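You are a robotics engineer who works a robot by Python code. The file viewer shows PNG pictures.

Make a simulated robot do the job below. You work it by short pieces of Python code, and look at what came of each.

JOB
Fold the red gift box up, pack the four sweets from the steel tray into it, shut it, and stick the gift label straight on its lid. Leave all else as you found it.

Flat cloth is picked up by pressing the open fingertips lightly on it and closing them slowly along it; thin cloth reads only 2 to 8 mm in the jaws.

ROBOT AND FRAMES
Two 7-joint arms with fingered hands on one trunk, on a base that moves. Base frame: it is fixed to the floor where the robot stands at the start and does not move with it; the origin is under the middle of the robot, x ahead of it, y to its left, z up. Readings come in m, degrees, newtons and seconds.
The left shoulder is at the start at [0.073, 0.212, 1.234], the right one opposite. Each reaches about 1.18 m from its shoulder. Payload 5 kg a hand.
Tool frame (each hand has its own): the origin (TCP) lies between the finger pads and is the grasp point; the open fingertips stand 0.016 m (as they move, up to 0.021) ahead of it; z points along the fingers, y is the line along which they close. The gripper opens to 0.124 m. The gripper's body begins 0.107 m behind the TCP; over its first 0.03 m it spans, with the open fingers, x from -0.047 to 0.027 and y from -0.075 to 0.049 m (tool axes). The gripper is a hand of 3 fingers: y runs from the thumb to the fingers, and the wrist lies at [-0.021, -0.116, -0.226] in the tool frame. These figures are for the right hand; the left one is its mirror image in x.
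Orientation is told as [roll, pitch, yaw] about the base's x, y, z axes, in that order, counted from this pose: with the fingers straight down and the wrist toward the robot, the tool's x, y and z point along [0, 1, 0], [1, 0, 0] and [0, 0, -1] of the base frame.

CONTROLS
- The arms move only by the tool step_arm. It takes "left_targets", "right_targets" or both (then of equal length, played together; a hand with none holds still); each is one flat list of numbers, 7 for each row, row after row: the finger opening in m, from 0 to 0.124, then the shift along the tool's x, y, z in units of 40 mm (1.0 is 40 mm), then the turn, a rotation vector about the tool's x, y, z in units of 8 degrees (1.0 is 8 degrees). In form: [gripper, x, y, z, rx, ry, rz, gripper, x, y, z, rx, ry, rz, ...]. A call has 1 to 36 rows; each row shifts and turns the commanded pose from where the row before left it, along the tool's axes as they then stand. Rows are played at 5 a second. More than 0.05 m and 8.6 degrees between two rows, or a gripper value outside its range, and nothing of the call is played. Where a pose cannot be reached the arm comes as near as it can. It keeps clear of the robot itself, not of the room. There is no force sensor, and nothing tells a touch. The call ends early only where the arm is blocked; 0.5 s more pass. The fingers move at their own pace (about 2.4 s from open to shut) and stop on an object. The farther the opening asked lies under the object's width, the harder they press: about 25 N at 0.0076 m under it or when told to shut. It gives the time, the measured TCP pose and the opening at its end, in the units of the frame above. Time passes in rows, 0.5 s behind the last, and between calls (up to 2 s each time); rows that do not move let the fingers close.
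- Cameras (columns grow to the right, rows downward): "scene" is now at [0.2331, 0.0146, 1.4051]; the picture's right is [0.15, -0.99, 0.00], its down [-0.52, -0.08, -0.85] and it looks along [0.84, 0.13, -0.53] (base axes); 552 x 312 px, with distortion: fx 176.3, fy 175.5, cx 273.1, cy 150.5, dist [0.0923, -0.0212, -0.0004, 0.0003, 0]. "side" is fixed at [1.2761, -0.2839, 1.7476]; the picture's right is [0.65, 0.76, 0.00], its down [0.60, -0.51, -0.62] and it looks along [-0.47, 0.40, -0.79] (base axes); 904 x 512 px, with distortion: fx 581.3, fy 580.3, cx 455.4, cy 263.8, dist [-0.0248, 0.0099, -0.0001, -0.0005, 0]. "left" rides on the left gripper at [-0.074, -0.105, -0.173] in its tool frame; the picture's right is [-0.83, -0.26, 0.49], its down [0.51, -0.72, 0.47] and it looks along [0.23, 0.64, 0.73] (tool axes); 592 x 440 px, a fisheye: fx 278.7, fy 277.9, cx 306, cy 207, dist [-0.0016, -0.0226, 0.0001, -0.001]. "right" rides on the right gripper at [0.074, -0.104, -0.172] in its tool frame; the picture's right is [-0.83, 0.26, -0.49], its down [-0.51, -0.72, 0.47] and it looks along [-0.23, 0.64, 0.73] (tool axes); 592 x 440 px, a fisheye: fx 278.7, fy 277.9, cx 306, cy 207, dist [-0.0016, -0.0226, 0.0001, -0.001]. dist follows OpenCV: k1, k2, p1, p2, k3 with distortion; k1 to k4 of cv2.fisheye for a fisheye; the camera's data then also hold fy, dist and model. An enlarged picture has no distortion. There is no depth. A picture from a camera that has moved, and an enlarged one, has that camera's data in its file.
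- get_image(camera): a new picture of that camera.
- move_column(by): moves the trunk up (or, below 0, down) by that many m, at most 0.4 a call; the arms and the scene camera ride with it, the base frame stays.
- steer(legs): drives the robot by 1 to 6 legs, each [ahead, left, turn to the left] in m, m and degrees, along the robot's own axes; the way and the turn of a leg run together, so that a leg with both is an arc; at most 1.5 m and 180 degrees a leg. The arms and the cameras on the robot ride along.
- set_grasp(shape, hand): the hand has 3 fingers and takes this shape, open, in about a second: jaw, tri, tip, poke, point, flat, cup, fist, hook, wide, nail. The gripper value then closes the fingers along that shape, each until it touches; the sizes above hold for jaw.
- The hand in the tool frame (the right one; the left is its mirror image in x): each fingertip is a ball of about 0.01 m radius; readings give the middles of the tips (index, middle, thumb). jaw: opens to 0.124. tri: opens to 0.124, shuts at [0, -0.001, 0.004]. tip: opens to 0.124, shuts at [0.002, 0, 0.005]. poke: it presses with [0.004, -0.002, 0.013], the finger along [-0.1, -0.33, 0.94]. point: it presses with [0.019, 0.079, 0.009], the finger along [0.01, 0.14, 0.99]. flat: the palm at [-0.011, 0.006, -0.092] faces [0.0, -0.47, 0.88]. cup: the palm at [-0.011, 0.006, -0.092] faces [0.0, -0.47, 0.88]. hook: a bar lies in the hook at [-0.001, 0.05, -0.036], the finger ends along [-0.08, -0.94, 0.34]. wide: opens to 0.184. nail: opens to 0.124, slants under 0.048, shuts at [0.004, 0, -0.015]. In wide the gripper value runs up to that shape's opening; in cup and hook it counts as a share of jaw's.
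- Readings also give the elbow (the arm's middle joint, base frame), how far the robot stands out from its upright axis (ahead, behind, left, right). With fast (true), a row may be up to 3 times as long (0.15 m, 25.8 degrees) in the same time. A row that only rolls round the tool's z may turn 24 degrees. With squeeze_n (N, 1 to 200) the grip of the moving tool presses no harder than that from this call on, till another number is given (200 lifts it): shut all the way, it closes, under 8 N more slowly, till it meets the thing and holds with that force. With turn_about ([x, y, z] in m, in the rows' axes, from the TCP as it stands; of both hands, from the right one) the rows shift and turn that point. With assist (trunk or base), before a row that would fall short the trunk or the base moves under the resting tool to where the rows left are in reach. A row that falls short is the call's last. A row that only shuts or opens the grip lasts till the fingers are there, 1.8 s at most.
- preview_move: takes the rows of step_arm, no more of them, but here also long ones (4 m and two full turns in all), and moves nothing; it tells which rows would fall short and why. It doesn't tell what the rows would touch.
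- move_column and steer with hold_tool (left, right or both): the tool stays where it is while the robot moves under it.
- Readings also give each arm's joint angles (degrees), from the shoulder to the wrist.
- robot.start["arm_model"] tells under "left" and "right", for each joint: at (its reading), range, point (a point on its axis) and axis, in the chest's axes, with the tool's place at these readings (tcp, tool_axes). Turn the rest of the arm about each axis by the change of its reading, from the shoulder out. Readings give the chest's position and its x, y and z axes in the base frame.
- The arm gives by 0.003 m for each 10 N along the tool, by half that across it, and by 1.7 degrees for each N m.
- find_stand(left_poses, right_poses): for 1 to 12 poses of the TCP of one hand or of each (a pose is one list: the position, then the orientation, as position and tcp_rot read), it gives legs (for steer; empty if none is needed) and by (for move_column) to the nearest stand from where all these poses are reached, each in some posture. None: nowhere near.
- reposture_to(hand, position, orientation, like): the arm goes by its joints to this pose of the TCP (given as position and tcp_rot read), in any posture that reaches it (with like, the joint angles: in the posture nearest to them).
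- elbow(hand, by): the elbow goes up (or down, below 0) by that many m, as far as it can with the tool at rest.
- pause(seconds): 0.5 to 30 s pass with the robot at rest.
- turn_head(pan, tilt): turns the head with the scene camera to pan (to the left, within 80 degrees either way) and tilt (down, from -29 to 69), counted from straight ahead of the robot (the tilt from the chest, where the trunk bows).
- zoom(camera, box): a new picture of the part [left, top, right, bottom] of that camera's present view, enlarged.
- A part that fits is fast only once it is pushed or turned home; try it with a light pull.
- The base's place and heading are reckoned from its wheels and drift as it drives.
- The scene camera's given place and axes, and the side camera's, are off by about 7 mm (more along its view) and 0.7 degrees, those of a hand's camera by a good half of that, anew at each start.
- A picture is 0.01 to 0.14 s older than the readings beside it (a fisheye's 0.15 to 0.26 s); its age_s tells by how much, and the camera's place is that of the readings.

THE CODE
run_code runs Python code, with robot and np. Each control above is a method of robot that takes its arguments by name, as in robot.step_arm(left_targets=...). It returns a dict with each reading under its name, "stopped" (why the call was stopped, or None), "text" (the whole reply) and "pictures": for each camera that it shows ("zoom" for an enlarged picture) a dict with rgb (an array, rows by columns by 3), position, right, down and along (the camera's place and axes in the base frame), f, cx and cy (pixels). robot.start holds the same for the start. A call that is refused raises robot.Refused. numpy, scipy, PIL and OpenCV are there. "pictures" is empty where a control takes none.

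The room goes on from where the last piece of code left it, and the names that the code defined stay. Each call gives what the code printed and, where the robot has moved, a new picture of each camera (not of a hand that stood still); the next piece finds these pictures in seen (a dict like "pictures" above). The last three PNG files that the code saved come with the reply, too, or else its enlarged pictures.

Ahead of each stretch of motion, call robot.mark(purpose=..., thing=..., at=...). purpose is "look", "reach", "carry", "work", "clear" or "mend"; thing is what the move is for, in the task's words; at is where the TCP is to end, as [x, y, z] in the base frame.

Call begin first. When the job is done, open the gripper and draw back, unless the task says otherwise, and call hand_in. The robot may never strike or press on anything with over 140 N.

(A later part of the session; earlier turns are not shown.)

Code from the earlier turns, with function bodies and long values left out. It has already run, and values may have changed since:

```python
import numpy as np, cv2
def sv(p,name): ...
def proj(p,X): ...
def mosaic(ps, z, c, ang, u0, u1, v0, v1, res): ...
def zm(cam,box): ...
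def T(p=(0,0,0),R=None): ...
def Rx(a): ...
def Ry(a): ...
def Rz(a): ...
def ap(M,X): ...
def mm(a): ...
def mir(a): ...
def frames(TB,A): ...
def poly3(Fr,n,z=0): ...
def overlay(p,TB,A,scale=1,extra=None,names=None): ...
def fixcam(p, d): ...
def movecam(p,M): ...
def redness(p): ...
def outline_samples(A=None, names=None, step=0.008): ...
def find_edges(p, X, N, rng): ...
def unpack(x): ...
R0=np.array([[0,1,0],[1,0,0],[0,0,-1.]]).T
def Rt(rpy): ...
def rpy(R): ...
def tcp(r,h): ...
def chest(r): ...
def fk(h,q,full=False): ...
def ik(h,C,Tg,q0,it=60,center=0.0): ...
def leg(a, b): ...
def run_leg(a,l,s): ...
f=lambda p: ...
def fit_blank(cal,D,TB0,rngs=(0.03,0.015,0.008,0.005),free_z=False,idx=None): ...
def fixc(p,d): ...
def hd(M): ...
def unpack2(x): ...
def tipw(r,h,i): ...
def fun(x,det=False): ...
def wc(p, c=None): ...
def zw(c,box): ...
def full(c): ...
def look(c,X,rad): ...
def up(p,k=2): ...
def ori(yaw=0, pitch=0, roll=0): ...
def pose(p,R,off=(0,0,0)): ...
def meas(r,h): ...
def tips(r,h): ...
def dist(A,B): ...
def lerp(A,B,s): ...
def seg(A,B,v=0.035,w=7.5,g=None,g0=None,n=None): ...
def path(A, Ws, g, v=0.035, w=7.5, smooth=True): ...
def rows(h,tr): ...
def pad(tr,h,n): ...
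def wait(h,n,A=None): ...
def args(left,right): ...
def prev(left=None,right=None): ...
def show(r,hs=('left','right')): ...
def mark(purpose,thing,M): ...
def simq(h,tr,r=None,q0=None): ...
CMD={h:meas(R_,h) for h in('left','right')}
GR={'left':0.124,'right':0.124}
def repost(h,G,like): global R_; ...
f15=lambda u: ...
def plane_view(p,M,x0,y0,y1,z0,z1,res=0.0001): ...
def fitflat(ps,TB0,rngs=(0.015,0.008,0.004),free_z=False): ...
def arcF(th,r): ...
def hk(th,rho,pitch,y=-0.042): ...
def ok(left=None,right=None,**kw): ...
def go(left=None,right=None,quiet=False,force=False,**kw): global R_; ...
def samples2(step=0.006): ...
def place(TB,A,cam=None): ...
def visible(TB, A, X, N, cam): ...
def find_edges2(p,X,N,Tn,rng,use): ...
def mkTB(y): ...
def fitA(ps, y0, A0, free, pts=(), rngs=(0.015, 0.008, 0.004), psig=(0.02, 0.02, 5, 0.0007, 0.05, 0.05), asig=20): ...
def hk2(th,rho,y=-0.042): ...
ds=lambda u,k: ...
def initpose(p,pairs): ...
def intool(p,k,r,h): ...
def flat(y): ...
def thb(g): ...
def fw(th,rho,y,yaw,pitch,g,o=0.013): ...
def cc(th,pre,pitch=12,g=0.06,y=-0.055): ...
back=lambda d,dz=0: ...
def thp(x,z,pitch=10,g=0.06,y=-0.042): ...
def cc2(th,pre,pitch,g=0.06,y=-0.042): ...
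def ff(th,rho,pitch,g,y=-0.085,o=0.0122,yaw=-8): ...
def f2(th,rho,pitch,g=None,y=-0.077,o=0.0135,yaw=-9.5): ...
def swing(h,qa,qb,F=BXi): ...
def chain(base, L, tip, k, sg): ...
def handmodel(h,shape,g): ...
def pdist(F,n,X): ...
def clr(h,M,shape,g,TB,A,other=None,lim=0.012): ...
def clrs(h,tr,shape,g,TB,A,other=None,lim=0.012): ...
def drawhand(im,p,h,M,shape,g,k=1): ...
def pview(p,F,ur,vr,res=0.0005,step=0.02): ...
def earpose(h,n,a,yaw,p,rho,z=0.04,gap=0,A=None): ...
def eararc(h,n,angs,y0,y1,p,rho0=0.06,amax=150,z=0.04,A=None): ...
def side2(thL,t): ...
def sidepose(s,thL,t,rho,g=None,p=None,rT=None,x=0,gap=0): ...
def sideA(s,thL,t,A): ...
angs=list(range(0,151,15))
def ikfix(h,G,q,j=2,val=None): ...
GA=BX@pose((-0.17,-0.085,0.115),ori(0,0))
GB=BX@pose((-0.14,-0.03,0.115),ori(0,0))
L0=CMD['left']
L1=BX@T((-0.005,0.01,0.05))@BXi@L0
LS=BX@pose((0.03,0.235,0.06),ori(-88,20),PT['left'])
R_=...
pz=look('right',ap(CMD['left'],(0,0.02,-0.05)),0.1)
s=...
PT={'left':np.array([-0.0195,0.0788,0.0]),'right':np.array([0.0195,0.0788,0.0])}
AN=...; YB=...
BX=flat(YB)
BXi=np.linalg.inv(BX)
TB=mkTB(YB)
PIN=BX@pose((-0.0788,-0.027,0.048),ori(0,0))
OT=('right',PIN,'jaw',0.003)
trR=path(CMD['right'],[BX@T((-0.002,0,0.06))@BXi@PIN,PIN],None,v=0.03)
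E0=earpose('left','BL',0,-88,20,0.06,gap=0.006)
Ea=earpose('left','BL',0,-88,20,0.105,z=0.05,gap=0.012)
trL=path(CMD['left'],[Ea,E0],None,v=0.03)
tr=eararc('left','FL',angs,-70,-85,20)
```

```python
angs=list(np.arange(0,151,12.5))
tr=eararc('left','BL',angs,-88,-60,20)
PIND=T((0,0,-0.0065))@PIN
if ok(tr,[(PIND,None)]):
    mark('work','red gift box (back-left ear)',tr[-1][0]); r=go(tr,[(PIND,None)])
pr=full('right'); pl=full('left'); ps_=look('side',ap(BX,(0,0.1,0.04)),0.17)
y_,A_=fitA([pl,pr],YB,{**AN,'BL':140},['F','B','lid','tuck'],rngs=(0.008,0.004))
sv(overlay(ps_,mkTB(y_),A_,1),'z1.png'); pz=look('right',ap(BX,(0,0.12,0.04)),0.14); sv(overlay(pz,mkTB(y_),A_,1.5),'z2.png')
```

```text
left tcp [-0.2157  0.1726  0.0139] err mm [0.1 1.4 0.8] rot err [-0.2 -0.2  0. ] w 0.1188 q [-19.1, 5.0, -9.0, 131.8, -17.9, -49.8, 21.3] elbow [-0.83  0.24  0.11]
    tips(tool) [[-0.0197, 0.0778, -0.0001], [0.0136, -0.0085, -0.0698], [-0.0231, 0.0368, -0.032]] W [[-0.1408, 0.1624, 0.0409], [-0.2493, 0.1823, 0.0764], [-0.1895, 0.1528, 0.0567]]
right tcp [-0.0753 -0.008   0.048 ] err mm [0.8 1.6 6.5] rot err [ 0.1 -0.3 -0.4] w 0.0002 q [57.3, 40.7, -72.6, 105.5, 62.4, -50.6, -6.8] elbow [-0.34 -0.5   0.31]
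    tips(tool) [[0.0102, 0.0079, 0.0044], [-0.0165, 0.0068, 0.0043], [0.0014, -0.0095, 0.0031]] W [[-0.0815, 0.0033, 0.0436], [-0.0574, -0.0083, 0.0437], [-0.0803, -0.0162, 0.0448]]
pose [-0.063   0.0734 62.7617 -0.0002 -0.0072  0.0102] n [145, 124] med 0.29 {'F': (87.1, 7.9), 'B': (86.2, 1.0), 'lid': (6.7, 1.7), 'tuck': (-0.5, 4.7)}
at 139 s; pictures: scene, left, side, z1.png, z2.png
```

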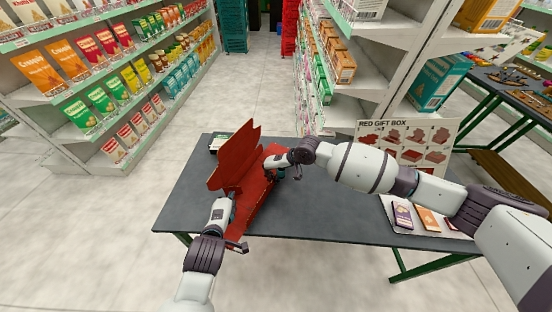

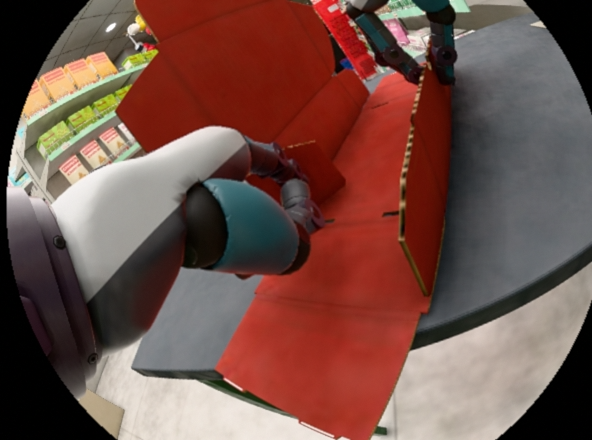

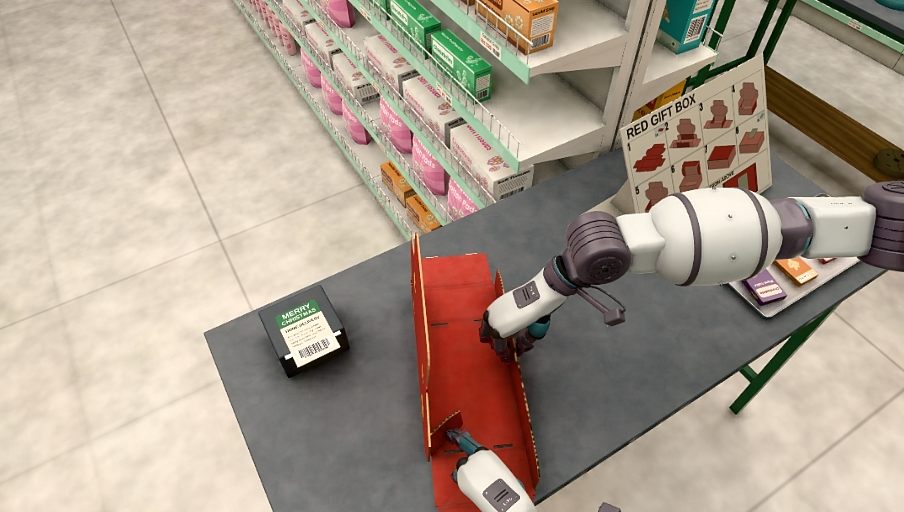

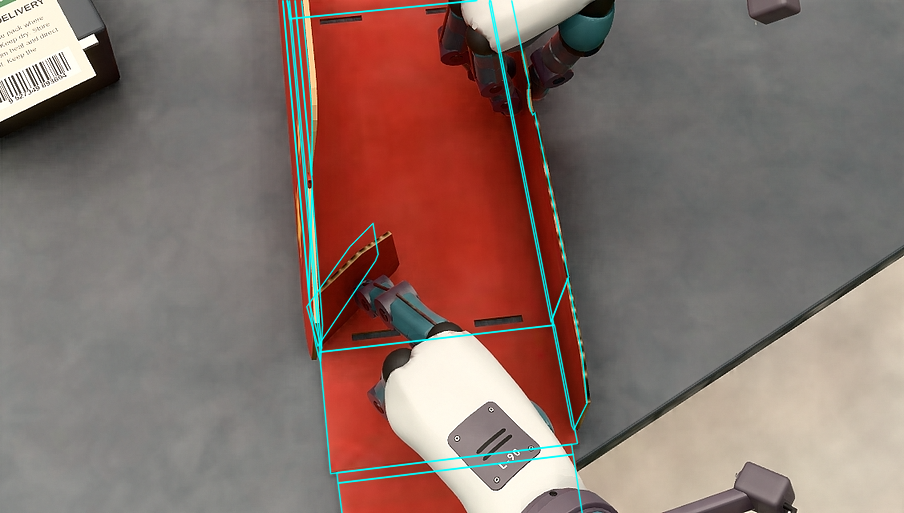

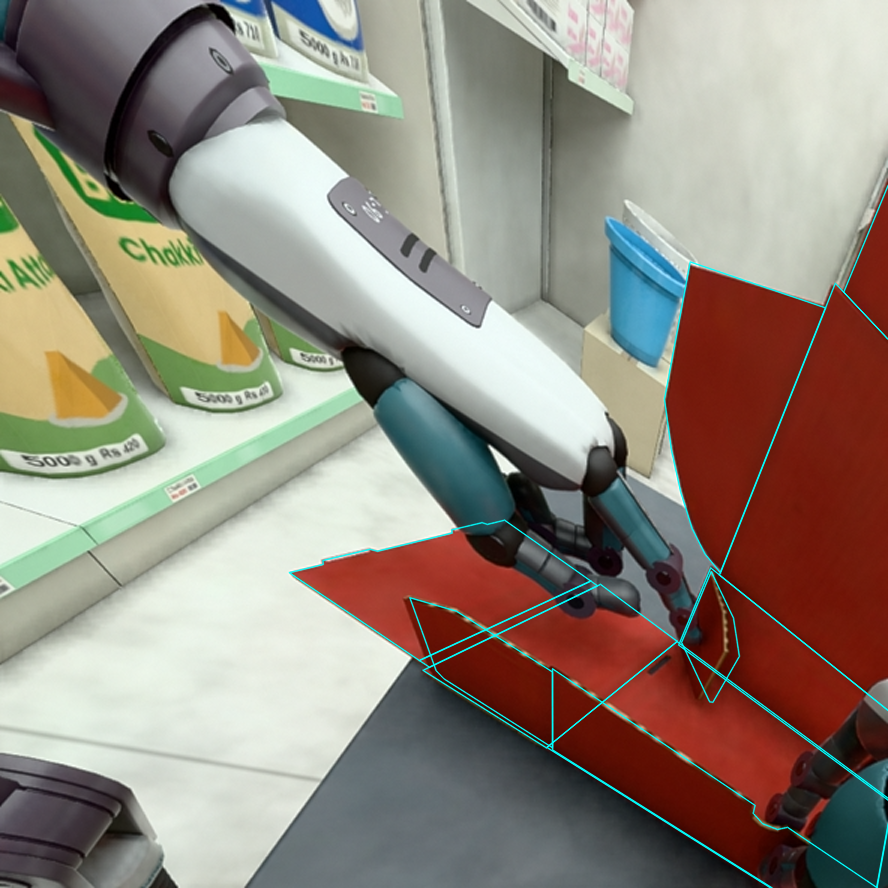

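```python
Fr=None
def ptfit(TBm,A,n,obs,rng=np.arange(0,200,0.5)):
    best=[]
    for a in rng:
        F=frames(TBm,{**A,n:a})[n]; best.append(sum(np.sum((proj(p,ap(F,np.array(l)/1000))[0]-np.array(uv))**2) for p,l,uv in obs))
    i=int(np.argmin(best)); return rng[i],round(float(np.sqrt(best[i]/len(obs))),1)
y_,A_=fitA([pl,pr,look('side',(-0.05,0.07,0.05),0.38)],y_,{**A_,'BL':128},['F','B','lid','tuck'],rngs=(0.005,0.003))
print(ptfit(mkTB(y_),A_,'BL',[(ps_,(70.8,-55.8,-1),(389,232))]),ptfit(mkTB(y_),A_,'BL',[(pz,(70.8,-55.8,-1),ds((727,648),1.5))]),ptfit(mkTB(y_),A_,'BL',[(pl,(70.8,-55.8,-2),(316,141)),(pl,(70.8,-6.2,-2),(346,181))]))
print(ap(np.linalg.inv(flat(y_)),tips(R_,'left')))
pq=look('left',ap(BX,(0.03,0.09,0.04)),0.06); sv(overlay(pq,mkTB(y_),A_,1.5),'z1.png')
```

```text
pose [-0.063   0.0729 62.621   0.0001 -0.0026  0.004 ] n [164, 155, 176] med 0.28 {'F': (87.8, 0.3), 'B': (84.6, 0.3), 'lid': (9.0, 0.7), 'tuck': (-1.4, 3.3)}
(np.float64(129.5), 4.2) (np.float64(131.5), 1.9) (np.float64(131.5), 2.8)
[[0.0436 0.1103 0.0409]
 [0.0114 0.2157 0.0764]
 [0.0127 0.1491 0.0567]]
at 139 s; pictures: z1.png
```

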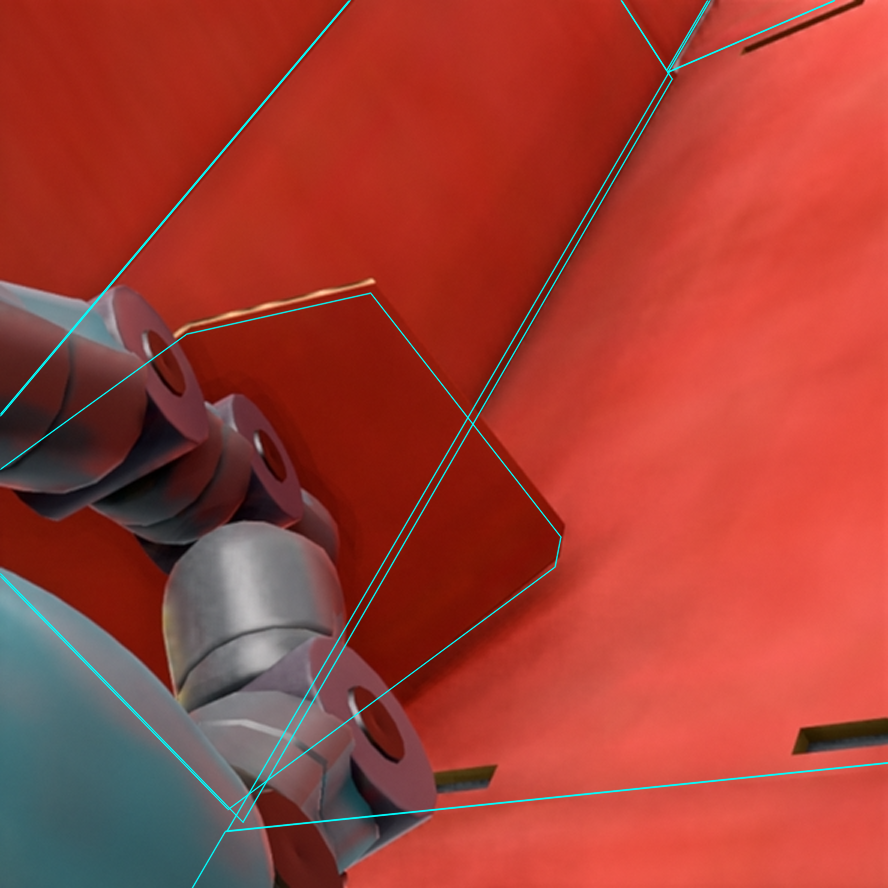

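```python
YB,AN=y_,A_; BX=flat(YB); BXi=np.linalg.inv(BX); TB=mkTB(YB)
def earstate(h,n,M=None):
    M=CMD[h] if M is None else M; t=ap(BXi@M,PT[h]); sy=1 if n[1]=='L' else -1; sx=1 if n[0]=='F' else -1
    v=t[:2]-np.array([-sx*(0.0772+t[2]/np.tan(np.radians(AN[n[0]]))),sy*0.1254]); d=np.linalg.norm(v)
    R=(BXi@M)[:3,:3]@R0.T
    return np.degrees(np.arctan2(sx*v[0],sy*v[1])+np.arcsin(0.0113/d)),np.sqrt(d*d-0.0113**2),np.degrees(np.arctan2(R[1,0],R[0,0]))
a,rho,yw=earstate('left','BL'); print(a,rho,yw)
PIND=T((0,0,-0.0095))@PIN
tr=wait('left',1)+[(earpose('left','BL',a+d,yw,20,rho-0.00012*d),None) for d in (6,12,17)]
clrs('left',tr[-1:],'point',0.124,TB,{**AN,'BL':a+17},OT,0.008)
if ok(tr,[(PIND,None)]): r=go(tr,[(PIND,None)])
pr=full('right'); pl=full('left'); ps_=look('side',(-0.05,0.07,0.05),0.38)
y_,A_=fitA([pl,pr,ps_],YB,{**AN,'BL':143},['F','B','lid','tuck'],rngs=(0.008,0.004))
pq=look('left',ap(BX,(0.03,0.09,0.04)),0.06); sv(overlay(pq,mkTB(y_),A_,1.5),'z1.png')
```

```text
129.227516389404 0.03989815739997518 -55.43211892971825
  row 0 {'BL/indextip': 0}
left tcp [-0.2044  0.1753  0.0145] err mm [0.2 1.4 1.4] rot err [ 0.  -0.3  0.1] w 0.1188 q [-16.6, 9.8, -11.4, 131.2, -19.3, -51.7, 27.2] elbow [-0.82  0.28  0.11]
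    tips(tool) [[-0.0199, 0.0759, 0.0], [0.0136, -0.0085, -0.0698], [-0.0231, 0.0368, -0.032]] W [[-0.1313, 0.1646, 0.0408], [-0.2381, 0.1848, 0.077], [-0.1783, 0.1554, 0.0572]]
right tcp [-0.0747 -0.009   0.0456] err mm [1.4 0.5 7.1] rot err [ 0.4 -0.2 -0.5] w 0.0003 q [57.4, 40.7, -72.4, 105.5, 62.3, -50.6, -6.8] elbow [-0.34 -0.5   0.31]
    tips(tool) [[0.012, 0.0073, 0.0047], [-0.0149, 0.0066, 0.0047], [0.0023, -0.0107, 0.0023]] W [[-0.0828, 0.0024, 0.0409], [-0.0584, -0.0088, 0.0409], [-0.081, -0.0179, 0.0432]]
pose [-0.0618  0.0727 62.2608 -0.0005 -0.0118  0.0155] n [145, 171, 129] med 0.6 {'F': (87.9, 0.3), 'B': (76.4, 0.8), 'lid': (17.9, 1.5), 'tuck': (-13.5, 2.2)}
at 141 s; pictures: scene, left, side, z1.png
```

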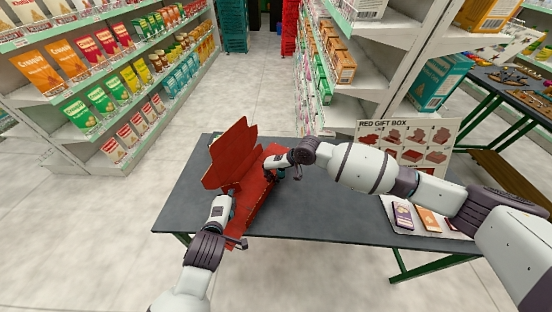

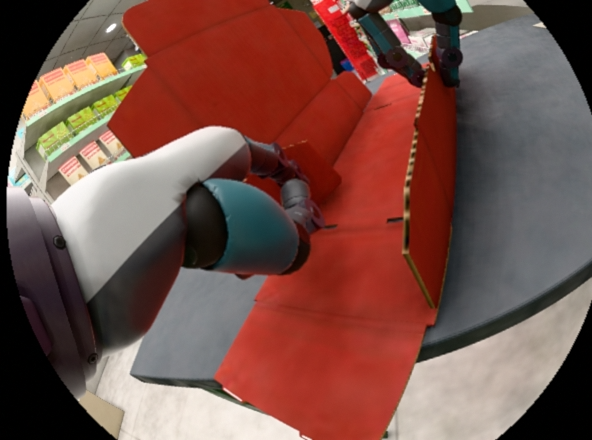

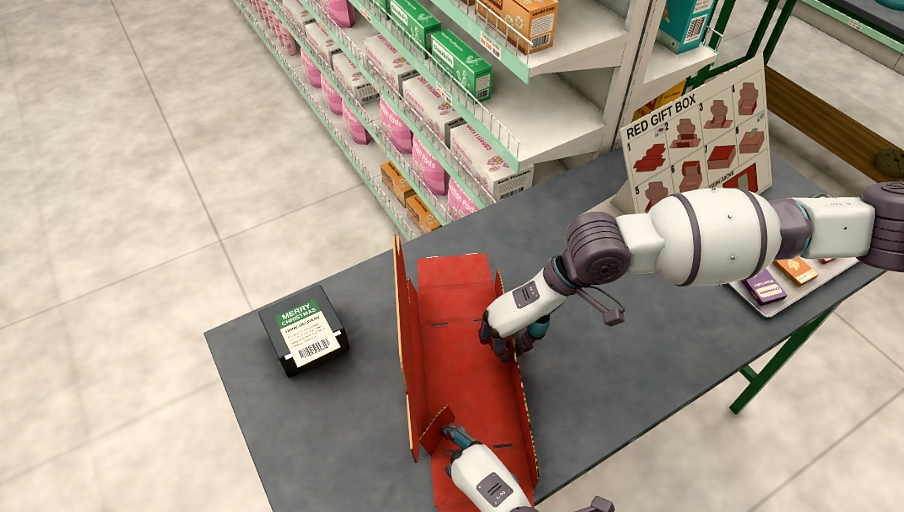

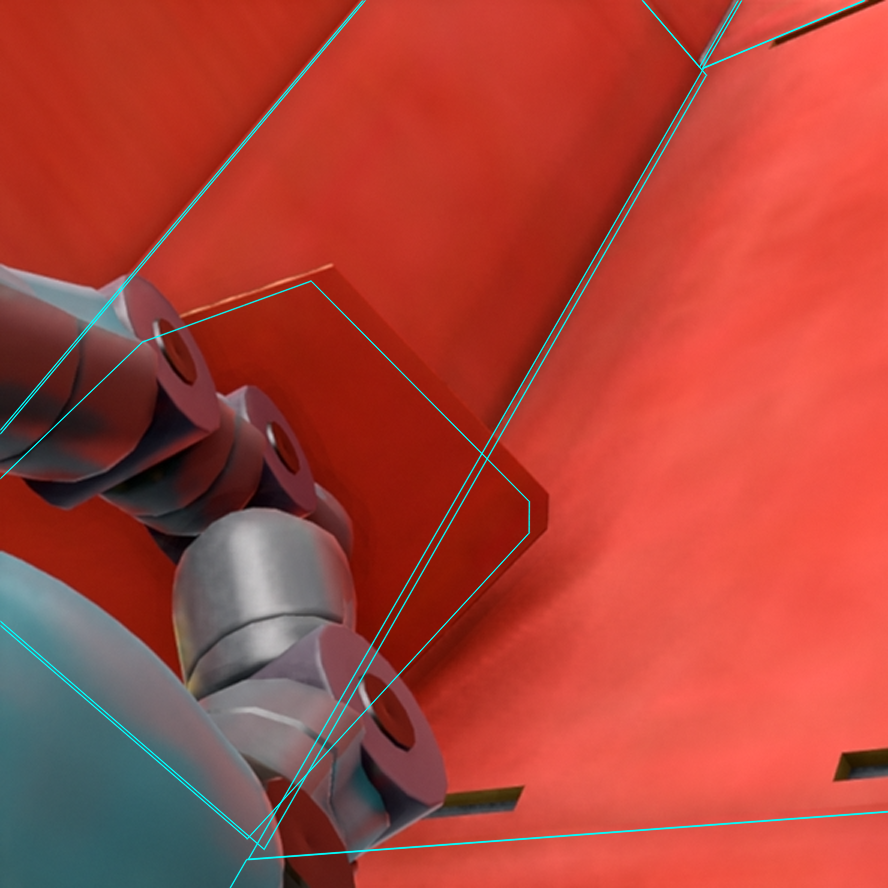

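```python
print(ptfit(mkTB(y_),A_,'BL',[(pq,(70.8,-55.8,-2),ds((332,266),1.5)),(pq,(70.8,-6.2,-2),ds((548,495),1.5))]))
YB=y_; BX=flat(YB); BXi=np.linalg.inv(BX); TB=mkTB(YB); AN={**AN,'B':83}
a,rho,yw=earstate('left','BL'); print(a,rho,yw)
tr=[(earpose('left','BL',aa,yw-(a-aa)*0.1,20,rho+0.00012*(a-aa)),None) for aa in (135,120,105,90,72)]
if ok(tr): mark('clear','red gift box (back-left ear)',tr[-1][0]); r=go(tr)
pr=full('right'); pl=full('left'); ps_=look('side',(-0.05,0.07,0.05),0.38)
y_,A_=fitA([pl,pr,ps_],YB,{**AN,'BL':89},['F','B','lid','tuck'],rngs=(0.008,0.004))
pq=look('left',ap(BX,(0.02,0.12,0.04)),0.06); sv(overlay(pq,mkTB(y_),A_,1.5),'z1.png')
pz=look('side',ap(BX,(0,0.12,0.04)),0.1); sv(overlay(pz,mkTB(y_),A_,1),'z2.png')
```

```text
(np.float64(138.5), 15.2)
142.35784784745897 0.03863012495842467 -55.071910046298875
left tcp [-0.2505  0.1966  0.0157] err mm [-0.3 -1.7  2.6] rot err [ 0.2 -0.3  0.1] w 0.1188 q [-22.6, 20.3, -9.9, 135.1, -12.3, -47.0, 28.4] elbow [-0.85  0.37  0.15]
    tips(tool) [[-0.0178, 0.0781, 0.0001], [0.0136, -0.0085, -0.0698], [-0.0231, 0.0368, -0.032]] W [[-0.1771, 0.179, 0.0426], [-0.2827, 0.2098, 0.0782], [-0.227, 0.1734, 0.0584]]
pose [-0.0613  0.0717 62.388  -0.0001 -0.0043  0.0168] n [157, 164, 176] med 0.46 {'F': (88.9, 0.3), 'B': (82.9, 0.7), 'lid': (8.2, 1.1), 'tuck': (-4.9, 1.3)}
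at 142 s; pictures: scene, left, side, z1.png, z2.png
```

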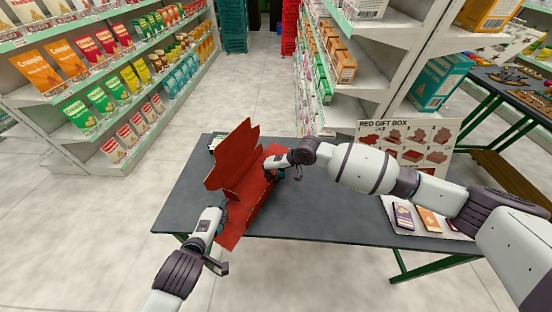

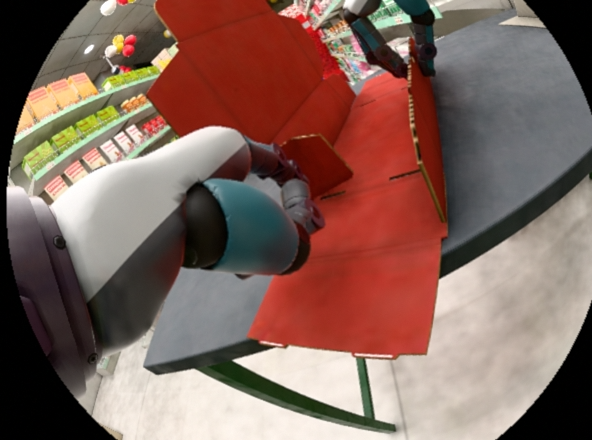

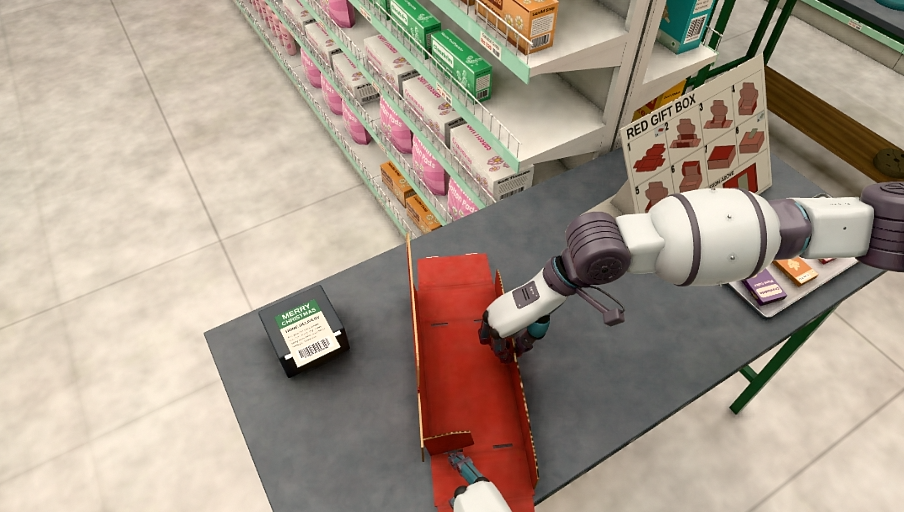

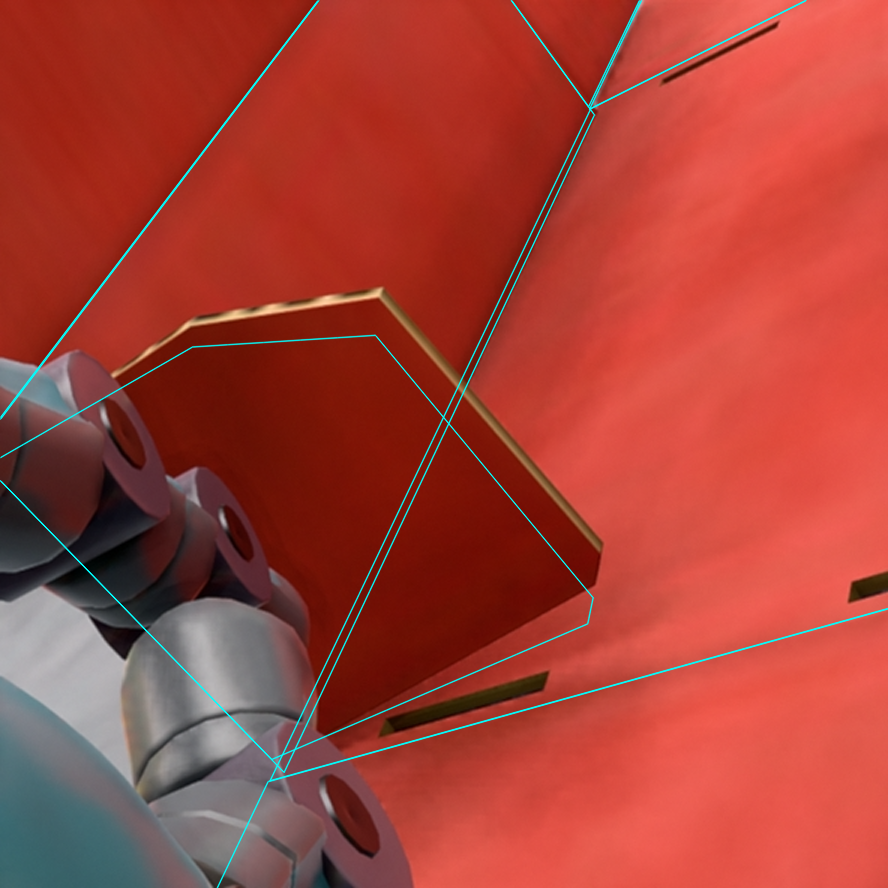

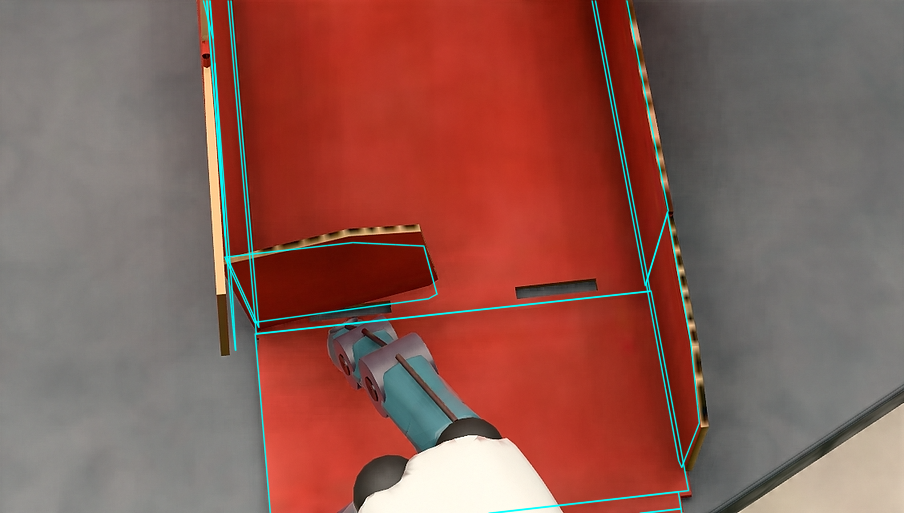

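```python
YB=y_; AN={**A_,'BL':94}; BX=flat(YB); BXi=np.linalg.inv(BX); TB=mkTB(YB)
def pt(h,x,y,z,yaw,p): return BX@pose((x,y,z),ori(yaw,p),PT[h])
angs=list(np.arange(12,143,13))
ap_=path(CMD['left'],[pt('left',-0.01,0.185,0.043,-66,20),pt('left',-0.055,0.226,0.043,-70,20),pt('left',-0.1,0.226,0.042,-70,20),earpose('left','FL',0,-70,20,0.06,gap=0.006)],None,v=0.03)
arc=eararc('left','FL',[0]+angs,-70,-85,20,amax=142)
clrs('left',ap_,'point',0.124,TB,AN,OT,0.012); print(len(ap_),angs[-1])
if ok(ap_+arc):
    mark('reach','red gift box (front-left ear)',ap_[-1][0]); r=go(ap_,quiet=True)
    mark('work','red gift box (front-left ear)',arc[-1][0]); r=go(arc)
pr=full('right'); pl=full('left'); ps_=look('side',(-0.05,0.07,0.05),0.38)
y_,A_=fitA([pl,pr,ps_],YB,{**AN,'FL':139},['F','B','lid','tuck'],rngs=(0.008,0.004))
pq=look('left',ap(BX,(-0.03,0.1,0.04)),0.07); sv(overlay(pq,mkTB(y_),A_,1.5),'z1.png')
pz=look('side',ap(BX,(0,0.12,0.04)),0.1); sv(overlay(pz,mkTB(y_),A_,1),'z2.png')
```

```text
row 6 {'FL/index': 8, 'FL/indextip': 6}
7 142
left tcp [-0.2322  0.1256  0.0132] err mm [2.7 0.5 0.1] rot err [ 0.1 -0.3  0.3] w 0.1188 q [-12.8, 34.4, -21.4, 131.1, 4.0, -41.8, 20.8] elbow [-0.76  0.46  0.17]
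    tips(tool) [[-0.0173, 0.0759, 0.0], [0.0136, -0.0085, -0.0698], [-0.0231, 0.0368, -0.032]] W [[-0.1729, 0.0824, 0.0393], [-0.2568, 0.1502, 0.0758], [-0.2193, 0.0952, 0.0558]]
pose [-0.0603  0.0723 61.8241 -0.0004 -0.0065  0.0115] n [179, 151, 175] med 0.39 {'F': (87.8, 0.4), 'B': (83.2, 0.4), 'lid': (8.3, 0.6), 'tuck': (0.9, 1.0)}
at 147 s; pictures: scene, left, side, z1.png, z2.png
```

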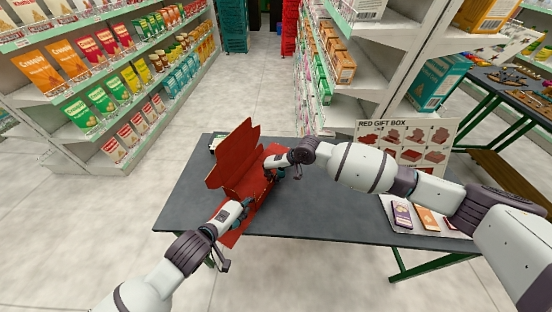

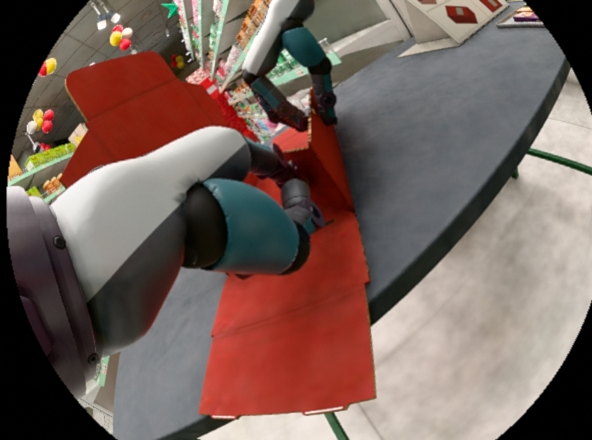

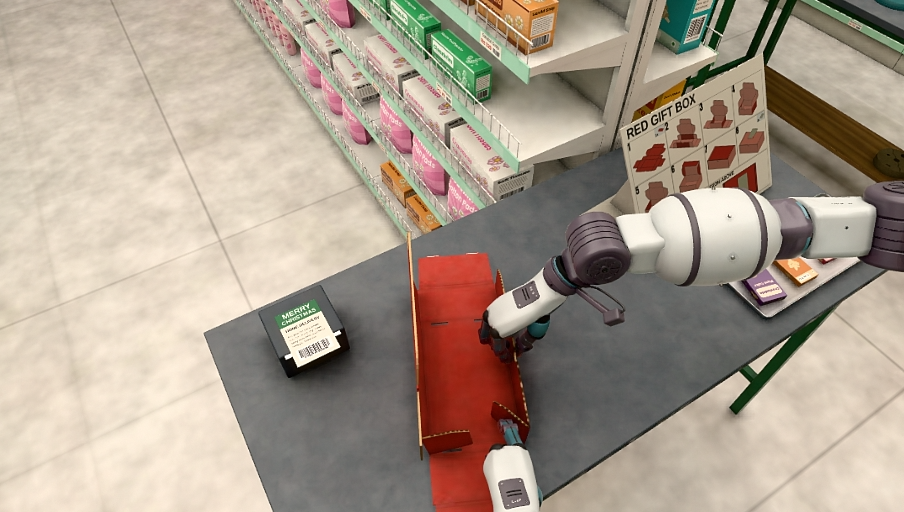

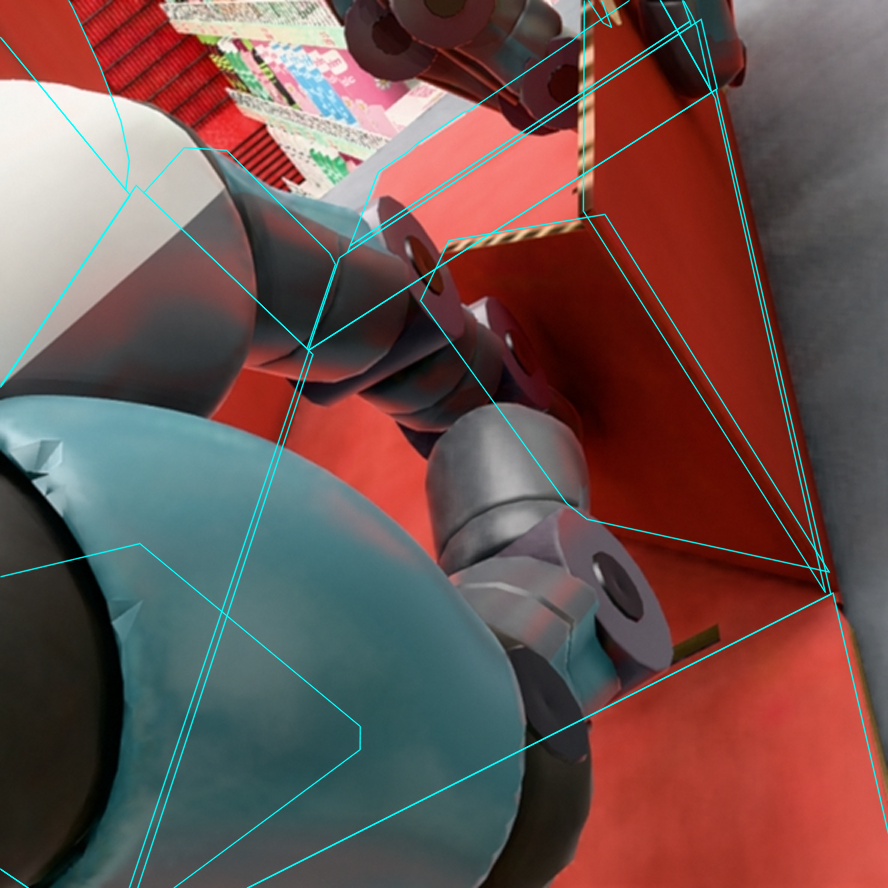

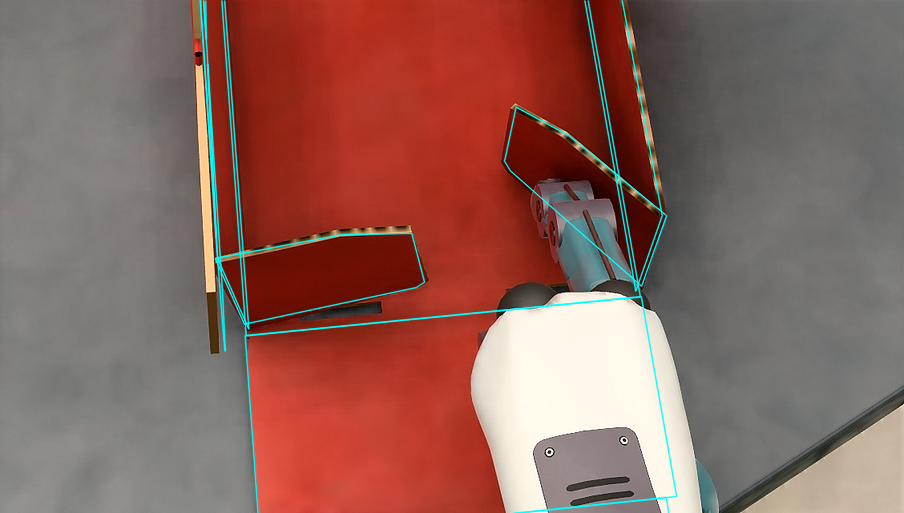

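```python
YB=y_; AN={**A_,'BL':95,'FL':92}; BX=flat(YB); BXi=np.linalg.inv(BX); TB=mkTB(YB)
a,rho,yw=earstate('left','FL'); print(a,rho,yw)
rel=[(earpose('left','FL',aa,yw,20,rho+0.00012*(a-aa)),None) for aa in (125,105,85)]
LS=pt('left',-0.035,0.275,0.075,-90,30)
out=path(rel[-1][0],[pt('left',-0.035,0.19,0.052,-86,22),LS],None,v=0.04)
clrs('left',out,'point',0.124,TB,AN,OT,0.012); print(clr('left',LS,'jaw',0.124,TB,AN,OT,0.03),np.round((BXi@LS)[:3,3],3))
if ok(rel+out):
    mark('reach','red gift box (left side wall)',LS); r=go(rel+out)
    r=robot.set_grasp(shape='jaw',hand='left'); R_=r; GR['left']=0.124; show(r,['left'])
pr=full('right'); pl=full('left'); ps_=look('side',(-0.05,0.07,0.05),0.38)
y_,A_=fitA([pl,pr,ps_],YB,AN,['F','B','lid','tuck'],rngs=(0.008,0.004))
pz=look('side',ap(BX,(0,0.12,0.04)),0.1); sv(overlay(pz,mkTB(y_),A_,1),'z2.png')
pc_=look('scene',ap(BX,(0,0.24,0)),0.16)
XY=np.array([[0,-1,0],[-1,0,0],[0,0,-1.]]).T
sv(pview(pl,flat(y_)@T((0,0,-0.002)),(-0.16,0.16),(0.1,0.32),0.0004),'z1.png')
```

```text
143.33047782044008 0.03613204842977093 -84.43611015767519
{} [-0.016  0.343  0.036]
left tcp [-0.3699  0.2212  0.0354] err mm [ 0.4  0.5 -0.2] rot err [0.  0.1 0.1] w 0.1188 q [-47.1, 45.0, -0.4, 135.6, 2.7, -7.3, 23.2] elbow [-0.91  0.54  0.33]
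    tips(tool) [[-0.0185, 0.0773, -0.0004], [0.0136, -0.0085, -0.0698], [-0.0231, 0.0368, -0.032]] W [[-0.3197, 0.1734, 0.0742], [-0.4007, 0.2531, 0.0916], [-0.3667, 0.1934, 0.0814]]
left tcp [-0.37    0.2214  0.0355] err mm [ 0.2  0.7 -0.1] rot err [0.  0.1 0.1] w 0.1175 q [-47.1, 45.0, -0.4, 135.7, 2.7, -7.4, 23.2] elbow [-0.91  0.54  0.33]
    tips(tool) [[-0.0086, 0.0688, 0.0048], [0.0156, 0.0669, 0.0057], [-0.0018, -0.065, 0.004]] W [[-0.3193, 0.1846, 0.0656], [-0.309, 0.2065, 0.0639], [-0.4188, 0.2455, -0.0004]]
pose [-0.0605  0.0724 61.8817 -0.0004 -0.0006 -0.0025] n [195, 178, 187] med 0.5 {'F': (88.3, 0.3), 'B': (82.2, 0.6), 'lid': (9.6, 0.9), 'tuck': (1.0, 0.9)}
at 150 s; pictures: scene, left, side, z2.png, z1.png
```

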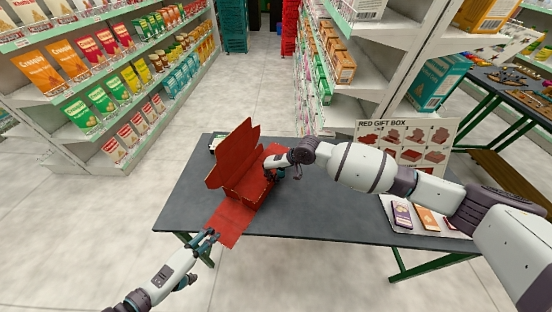

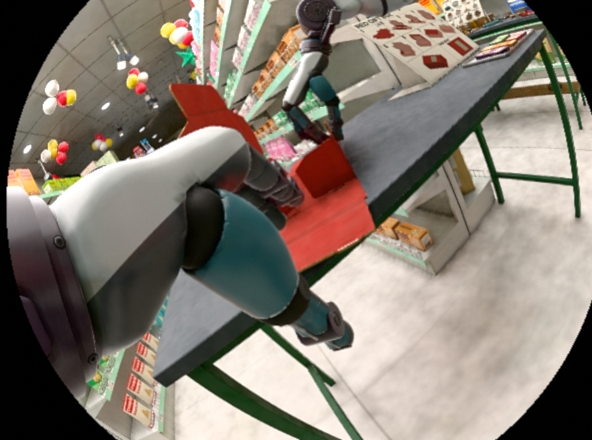

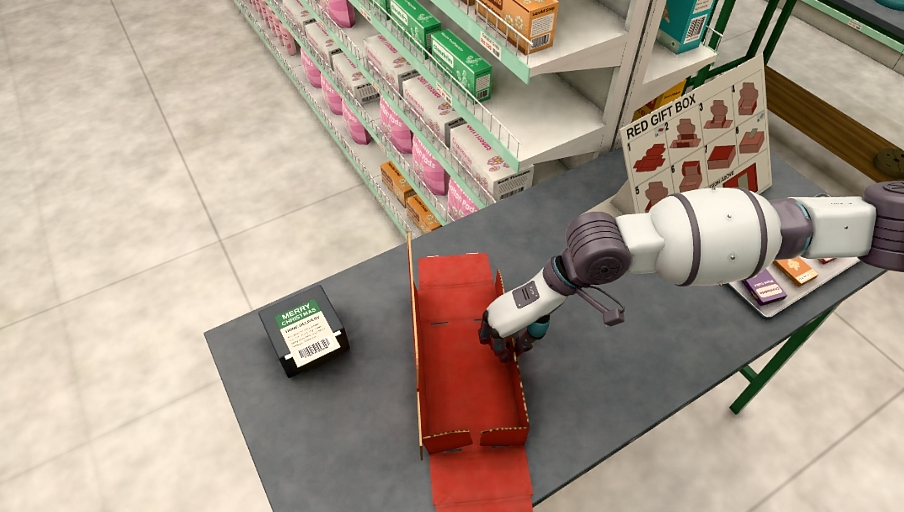

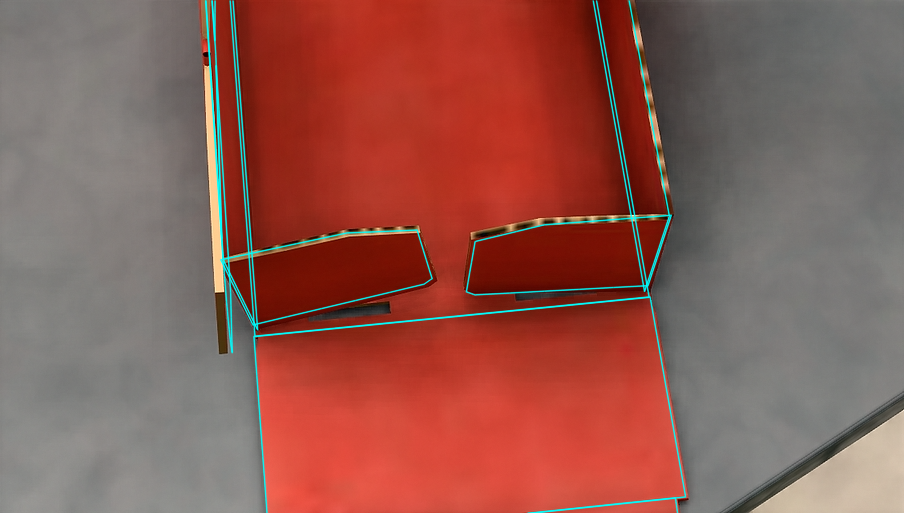

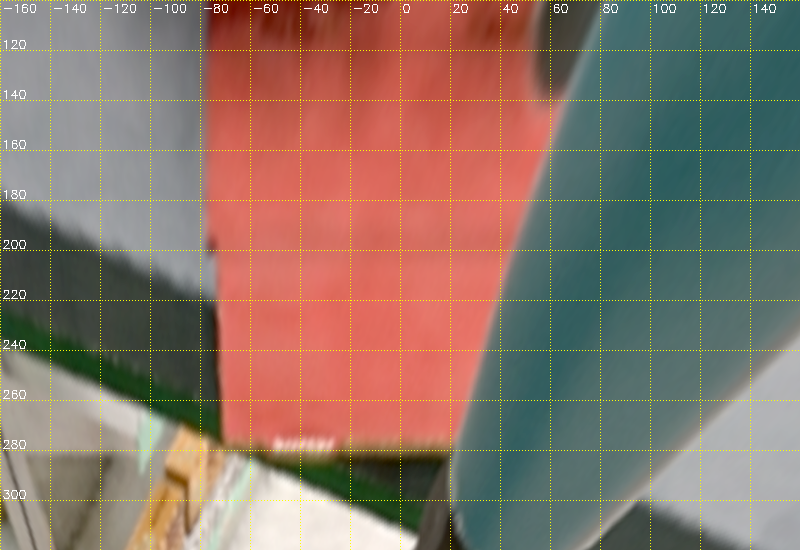

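```python
src='''
from scipy.interpolate import PchipInterpolator
def touchgap(h,s,thL,t,rho,g,p,x):
    N,X,r=handmodel(h,'jaw',g); m=np.array([n.startswith(('index','middle')) for n in N]); F=frames(TB,sideA(s,thL,t,AN))[s+'i']
    for gap in np.arange(0.03,-0.001,-0.0005):
        M=sidepose(s,thL,t,rho,g,p,x=x,gap=gap)[0]
        if (pdist(F,s+'i',ap(M,X[m]))-r[m]).min()<0.0003: return gap
    return 0
def resample(A,dense,v,w):
    P_=[(A,dense[0][1])]+dense; L=np.r_[0,np.cumsum([max(dist(a[0],b[0])[0]/v,dist(a[0],b[0])[1]/w,abs((a[1] or 0)-(b[1] or 0))/0.009,1e-6) for a,b in zip(P_,P_[1:])])]
    n=max(1,int(np.ceil(L[-1]-1e-9))); out=[]; idx=[]
    for i in range(n):
        s=L[-1]*(i+1)/n; k=min(np.searchsorted(L,s)-1,len(P_)-2); f=(s-L[k])/(L[k+1]-L[k]); ga,gb=P_[k][1],P_[k+1][1]
        out.append((lerp(P_[k][0],P_[k+1][0],f),None if ga is None else ga+(gb-ga)*f)); idx.append(k)
    return out,idx
def interp(K,n=8):
    K=np.array(K,float); return PchipInterpolator(np.arange(len(K)),K)(np.linspace(0,len(K)-1,(len(K)-1)*n+1))
'''
open('lib7.py','a').write(src); exec(src)
YB=y_; AN={**A_,'BL':95,'FL':93}; BX=flat(YB); BXi=np.linalg.inv(BX); TB=mkTB(YB)
X0=-0.028; G0=0.058
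def sideflow(h,s,X0):
    K1=[(0,0,0.058,72),(11,10,0.058,72),(22,20,0.058,72),(40,42,0.057,73),(49,65,0.055,73),(50,85,0.053,70.7)]
    d1=[]; st1=[]
    for thL,t,rho,p in interp(K1,4):
        gp=touchgap(h,s,thL,t,rho,G0,p,X0) if thL+t<75 else 0
        d1.append((sidepose(s,thL,t,rho,G0,p,x=X0,gap=gp)[0],G0)); st1.append((thL,t))
    K2=[(50,85,0.053,0.058),(64,88,0.052,0.055),(78,91,0.051,0.052),(88,98,0.0505,0.049)]
    for thL,t,rho,rT in interp(K2,4)[1:]:
        M,g,p=sidepose(s,thL,t,rho,rT=rT,x=X0); d1.append((M@T((0,(G0-g)/2,0)),G0)); st1.append((thL,t))
    return d1,st1
d1,st1=sideflow('left','L',X0)
S0=T((0,0,-0.006))@d1[0][0]
apL=path(CMD['left'],[BX@pose((X0,0.325,0.035),ori(-90,48),(0,0.055,0.005)),BX@T((0,0.045,-0.004))@BXi@S0,S0],G0,v=0.035)
trS,idx=resample(S0,d1,0.02,6)
print(len(apL),len(trS))
gs=np.maximum(G0,0.124-0.01*np.arange(1,len(apL)+1))
clrs('left',[(M,g) for (M,_),g in zip(apL,gs)],'jaw',0.124,TB,AN,OT,0.012)
clrs('left',trS,'jaw',G0,TB,[sideA('L',*st1[k],AN) for k in idx],OT,0.004)
prev(apL+trS)
```

```text
7 19
  row 6 {'Li/index': 5, 'Li/indextip': 10, 'Li/middle': 5, 'Li/middletip': 8, 'table/middletip': 8}
  row 1 {'Li/middle': 3, 'Li/middletip': 3}
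  row 4 {'Li/middle': 4, 'Li/middletip': 3}
  row 5 {'Li/index': 3, 'Li/indextip': 1, 'Li/middle': 3, 'Li/middletip': 1}
  row 9 {'Li/indextip': 1, 'Li/middletip': 1}
  row 10 {'Li/indextip': 0, 'Li/middletip': 0}
  row 11 {'L/thumbtip': 0, 'Li/indextip': 1, 'Li/middletip': 1}
  row 12 {'L/thumbtip': 1, 'Li/indextip': 2, 'Li/middletip': 2}
  row 13 {'L/thumbtip': 2, 'Li/indextip': 4, 'Li/middletip': 3}
  row 14 {'L/thumbtip': 0, 'Li/indextip': 1, 'Li/middletip': 1}
  row 15 {'L/thumbtip': 1, 'Li/indextip': 2, 'Li/middletip': 2}
  row 16 {'L/thumbtip': 2, 'Li/indextip': 3, 'Li/middletip': 3}
  row 17 {'L/thumbtip': 2, 'Li/middletip': 4}
  row 18 {'L/thumbtip': 0, 'Li/indextip': 1, 'Li/middletip': 1}
preview 26 every row is in reach
left fingertips at the last pose, as now bent (base frame): [[0.999, 0.036, 0.923], [0.984, 0.017, 0.923], [1.09, -0.044, 0.854]]
at 150 s; pictures: scene, side
```

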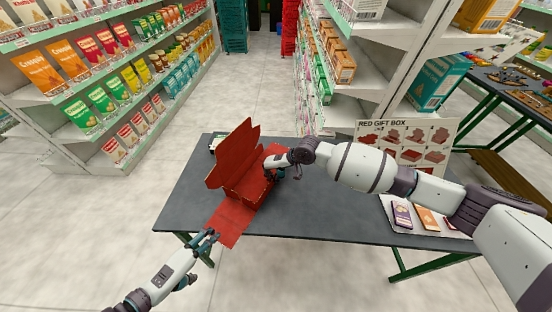

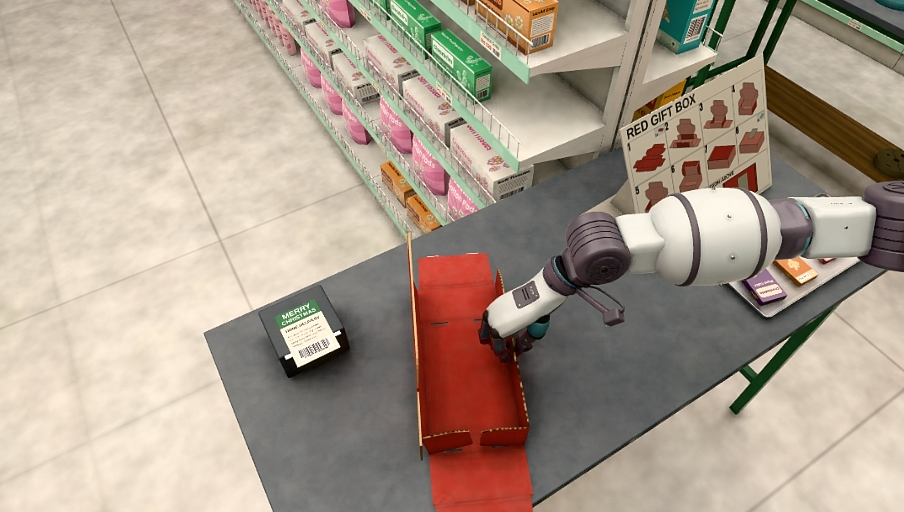

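```python
apL=path(CMD['left'],[BX@pose((X0,0.325,0.035),ori(-90,48),(0,0.055,0.005)),BX@T((0,0.05,-0.006))@BXi@S0,S0],G0,v=0.026,w=6)
if ok(apL): mark('reach','red gift box (left side wall, from below)',S0); r=go(apL)
print(np.round(ap(BXi,tips(R_,'left')),4))
pq=look('left',ap(BX,(-0.03,0.27,-0.01)),0.07); sv(overlay(pq,TB,AN,1.5),'z1.png')
```

```text
left tcp [-0.3209  0.1814 -0.0732] err mm [ 3.9 -0.5 -0. ] rot err [-0.2 -0.2 -0.2] w 0.0585 q [-25.8, 22.2, -10.2, 93.0, -4.0, 55.8, 16.4] elbow [-0.87  0.38  0.16]
    tips(tool) [[-0.0084, 0.0381, 0.0051], [0.0152, 0.038, 0.0056], [0.0007, -0.0399, 0.0029]] W [[-0.3104, 0.1663, -0.0385], [-0.2988, 0.1868, -0.0388], [-0.3289, 0.1865, -0.1121]]
[[-0.035   0.2647 -0.0385]
 [-0.0114  0.2641 -0.0388]
 [-0.0259  0.2904 -0.1121]]
at 152 s; pictures: scene, left, side, z1.png
```

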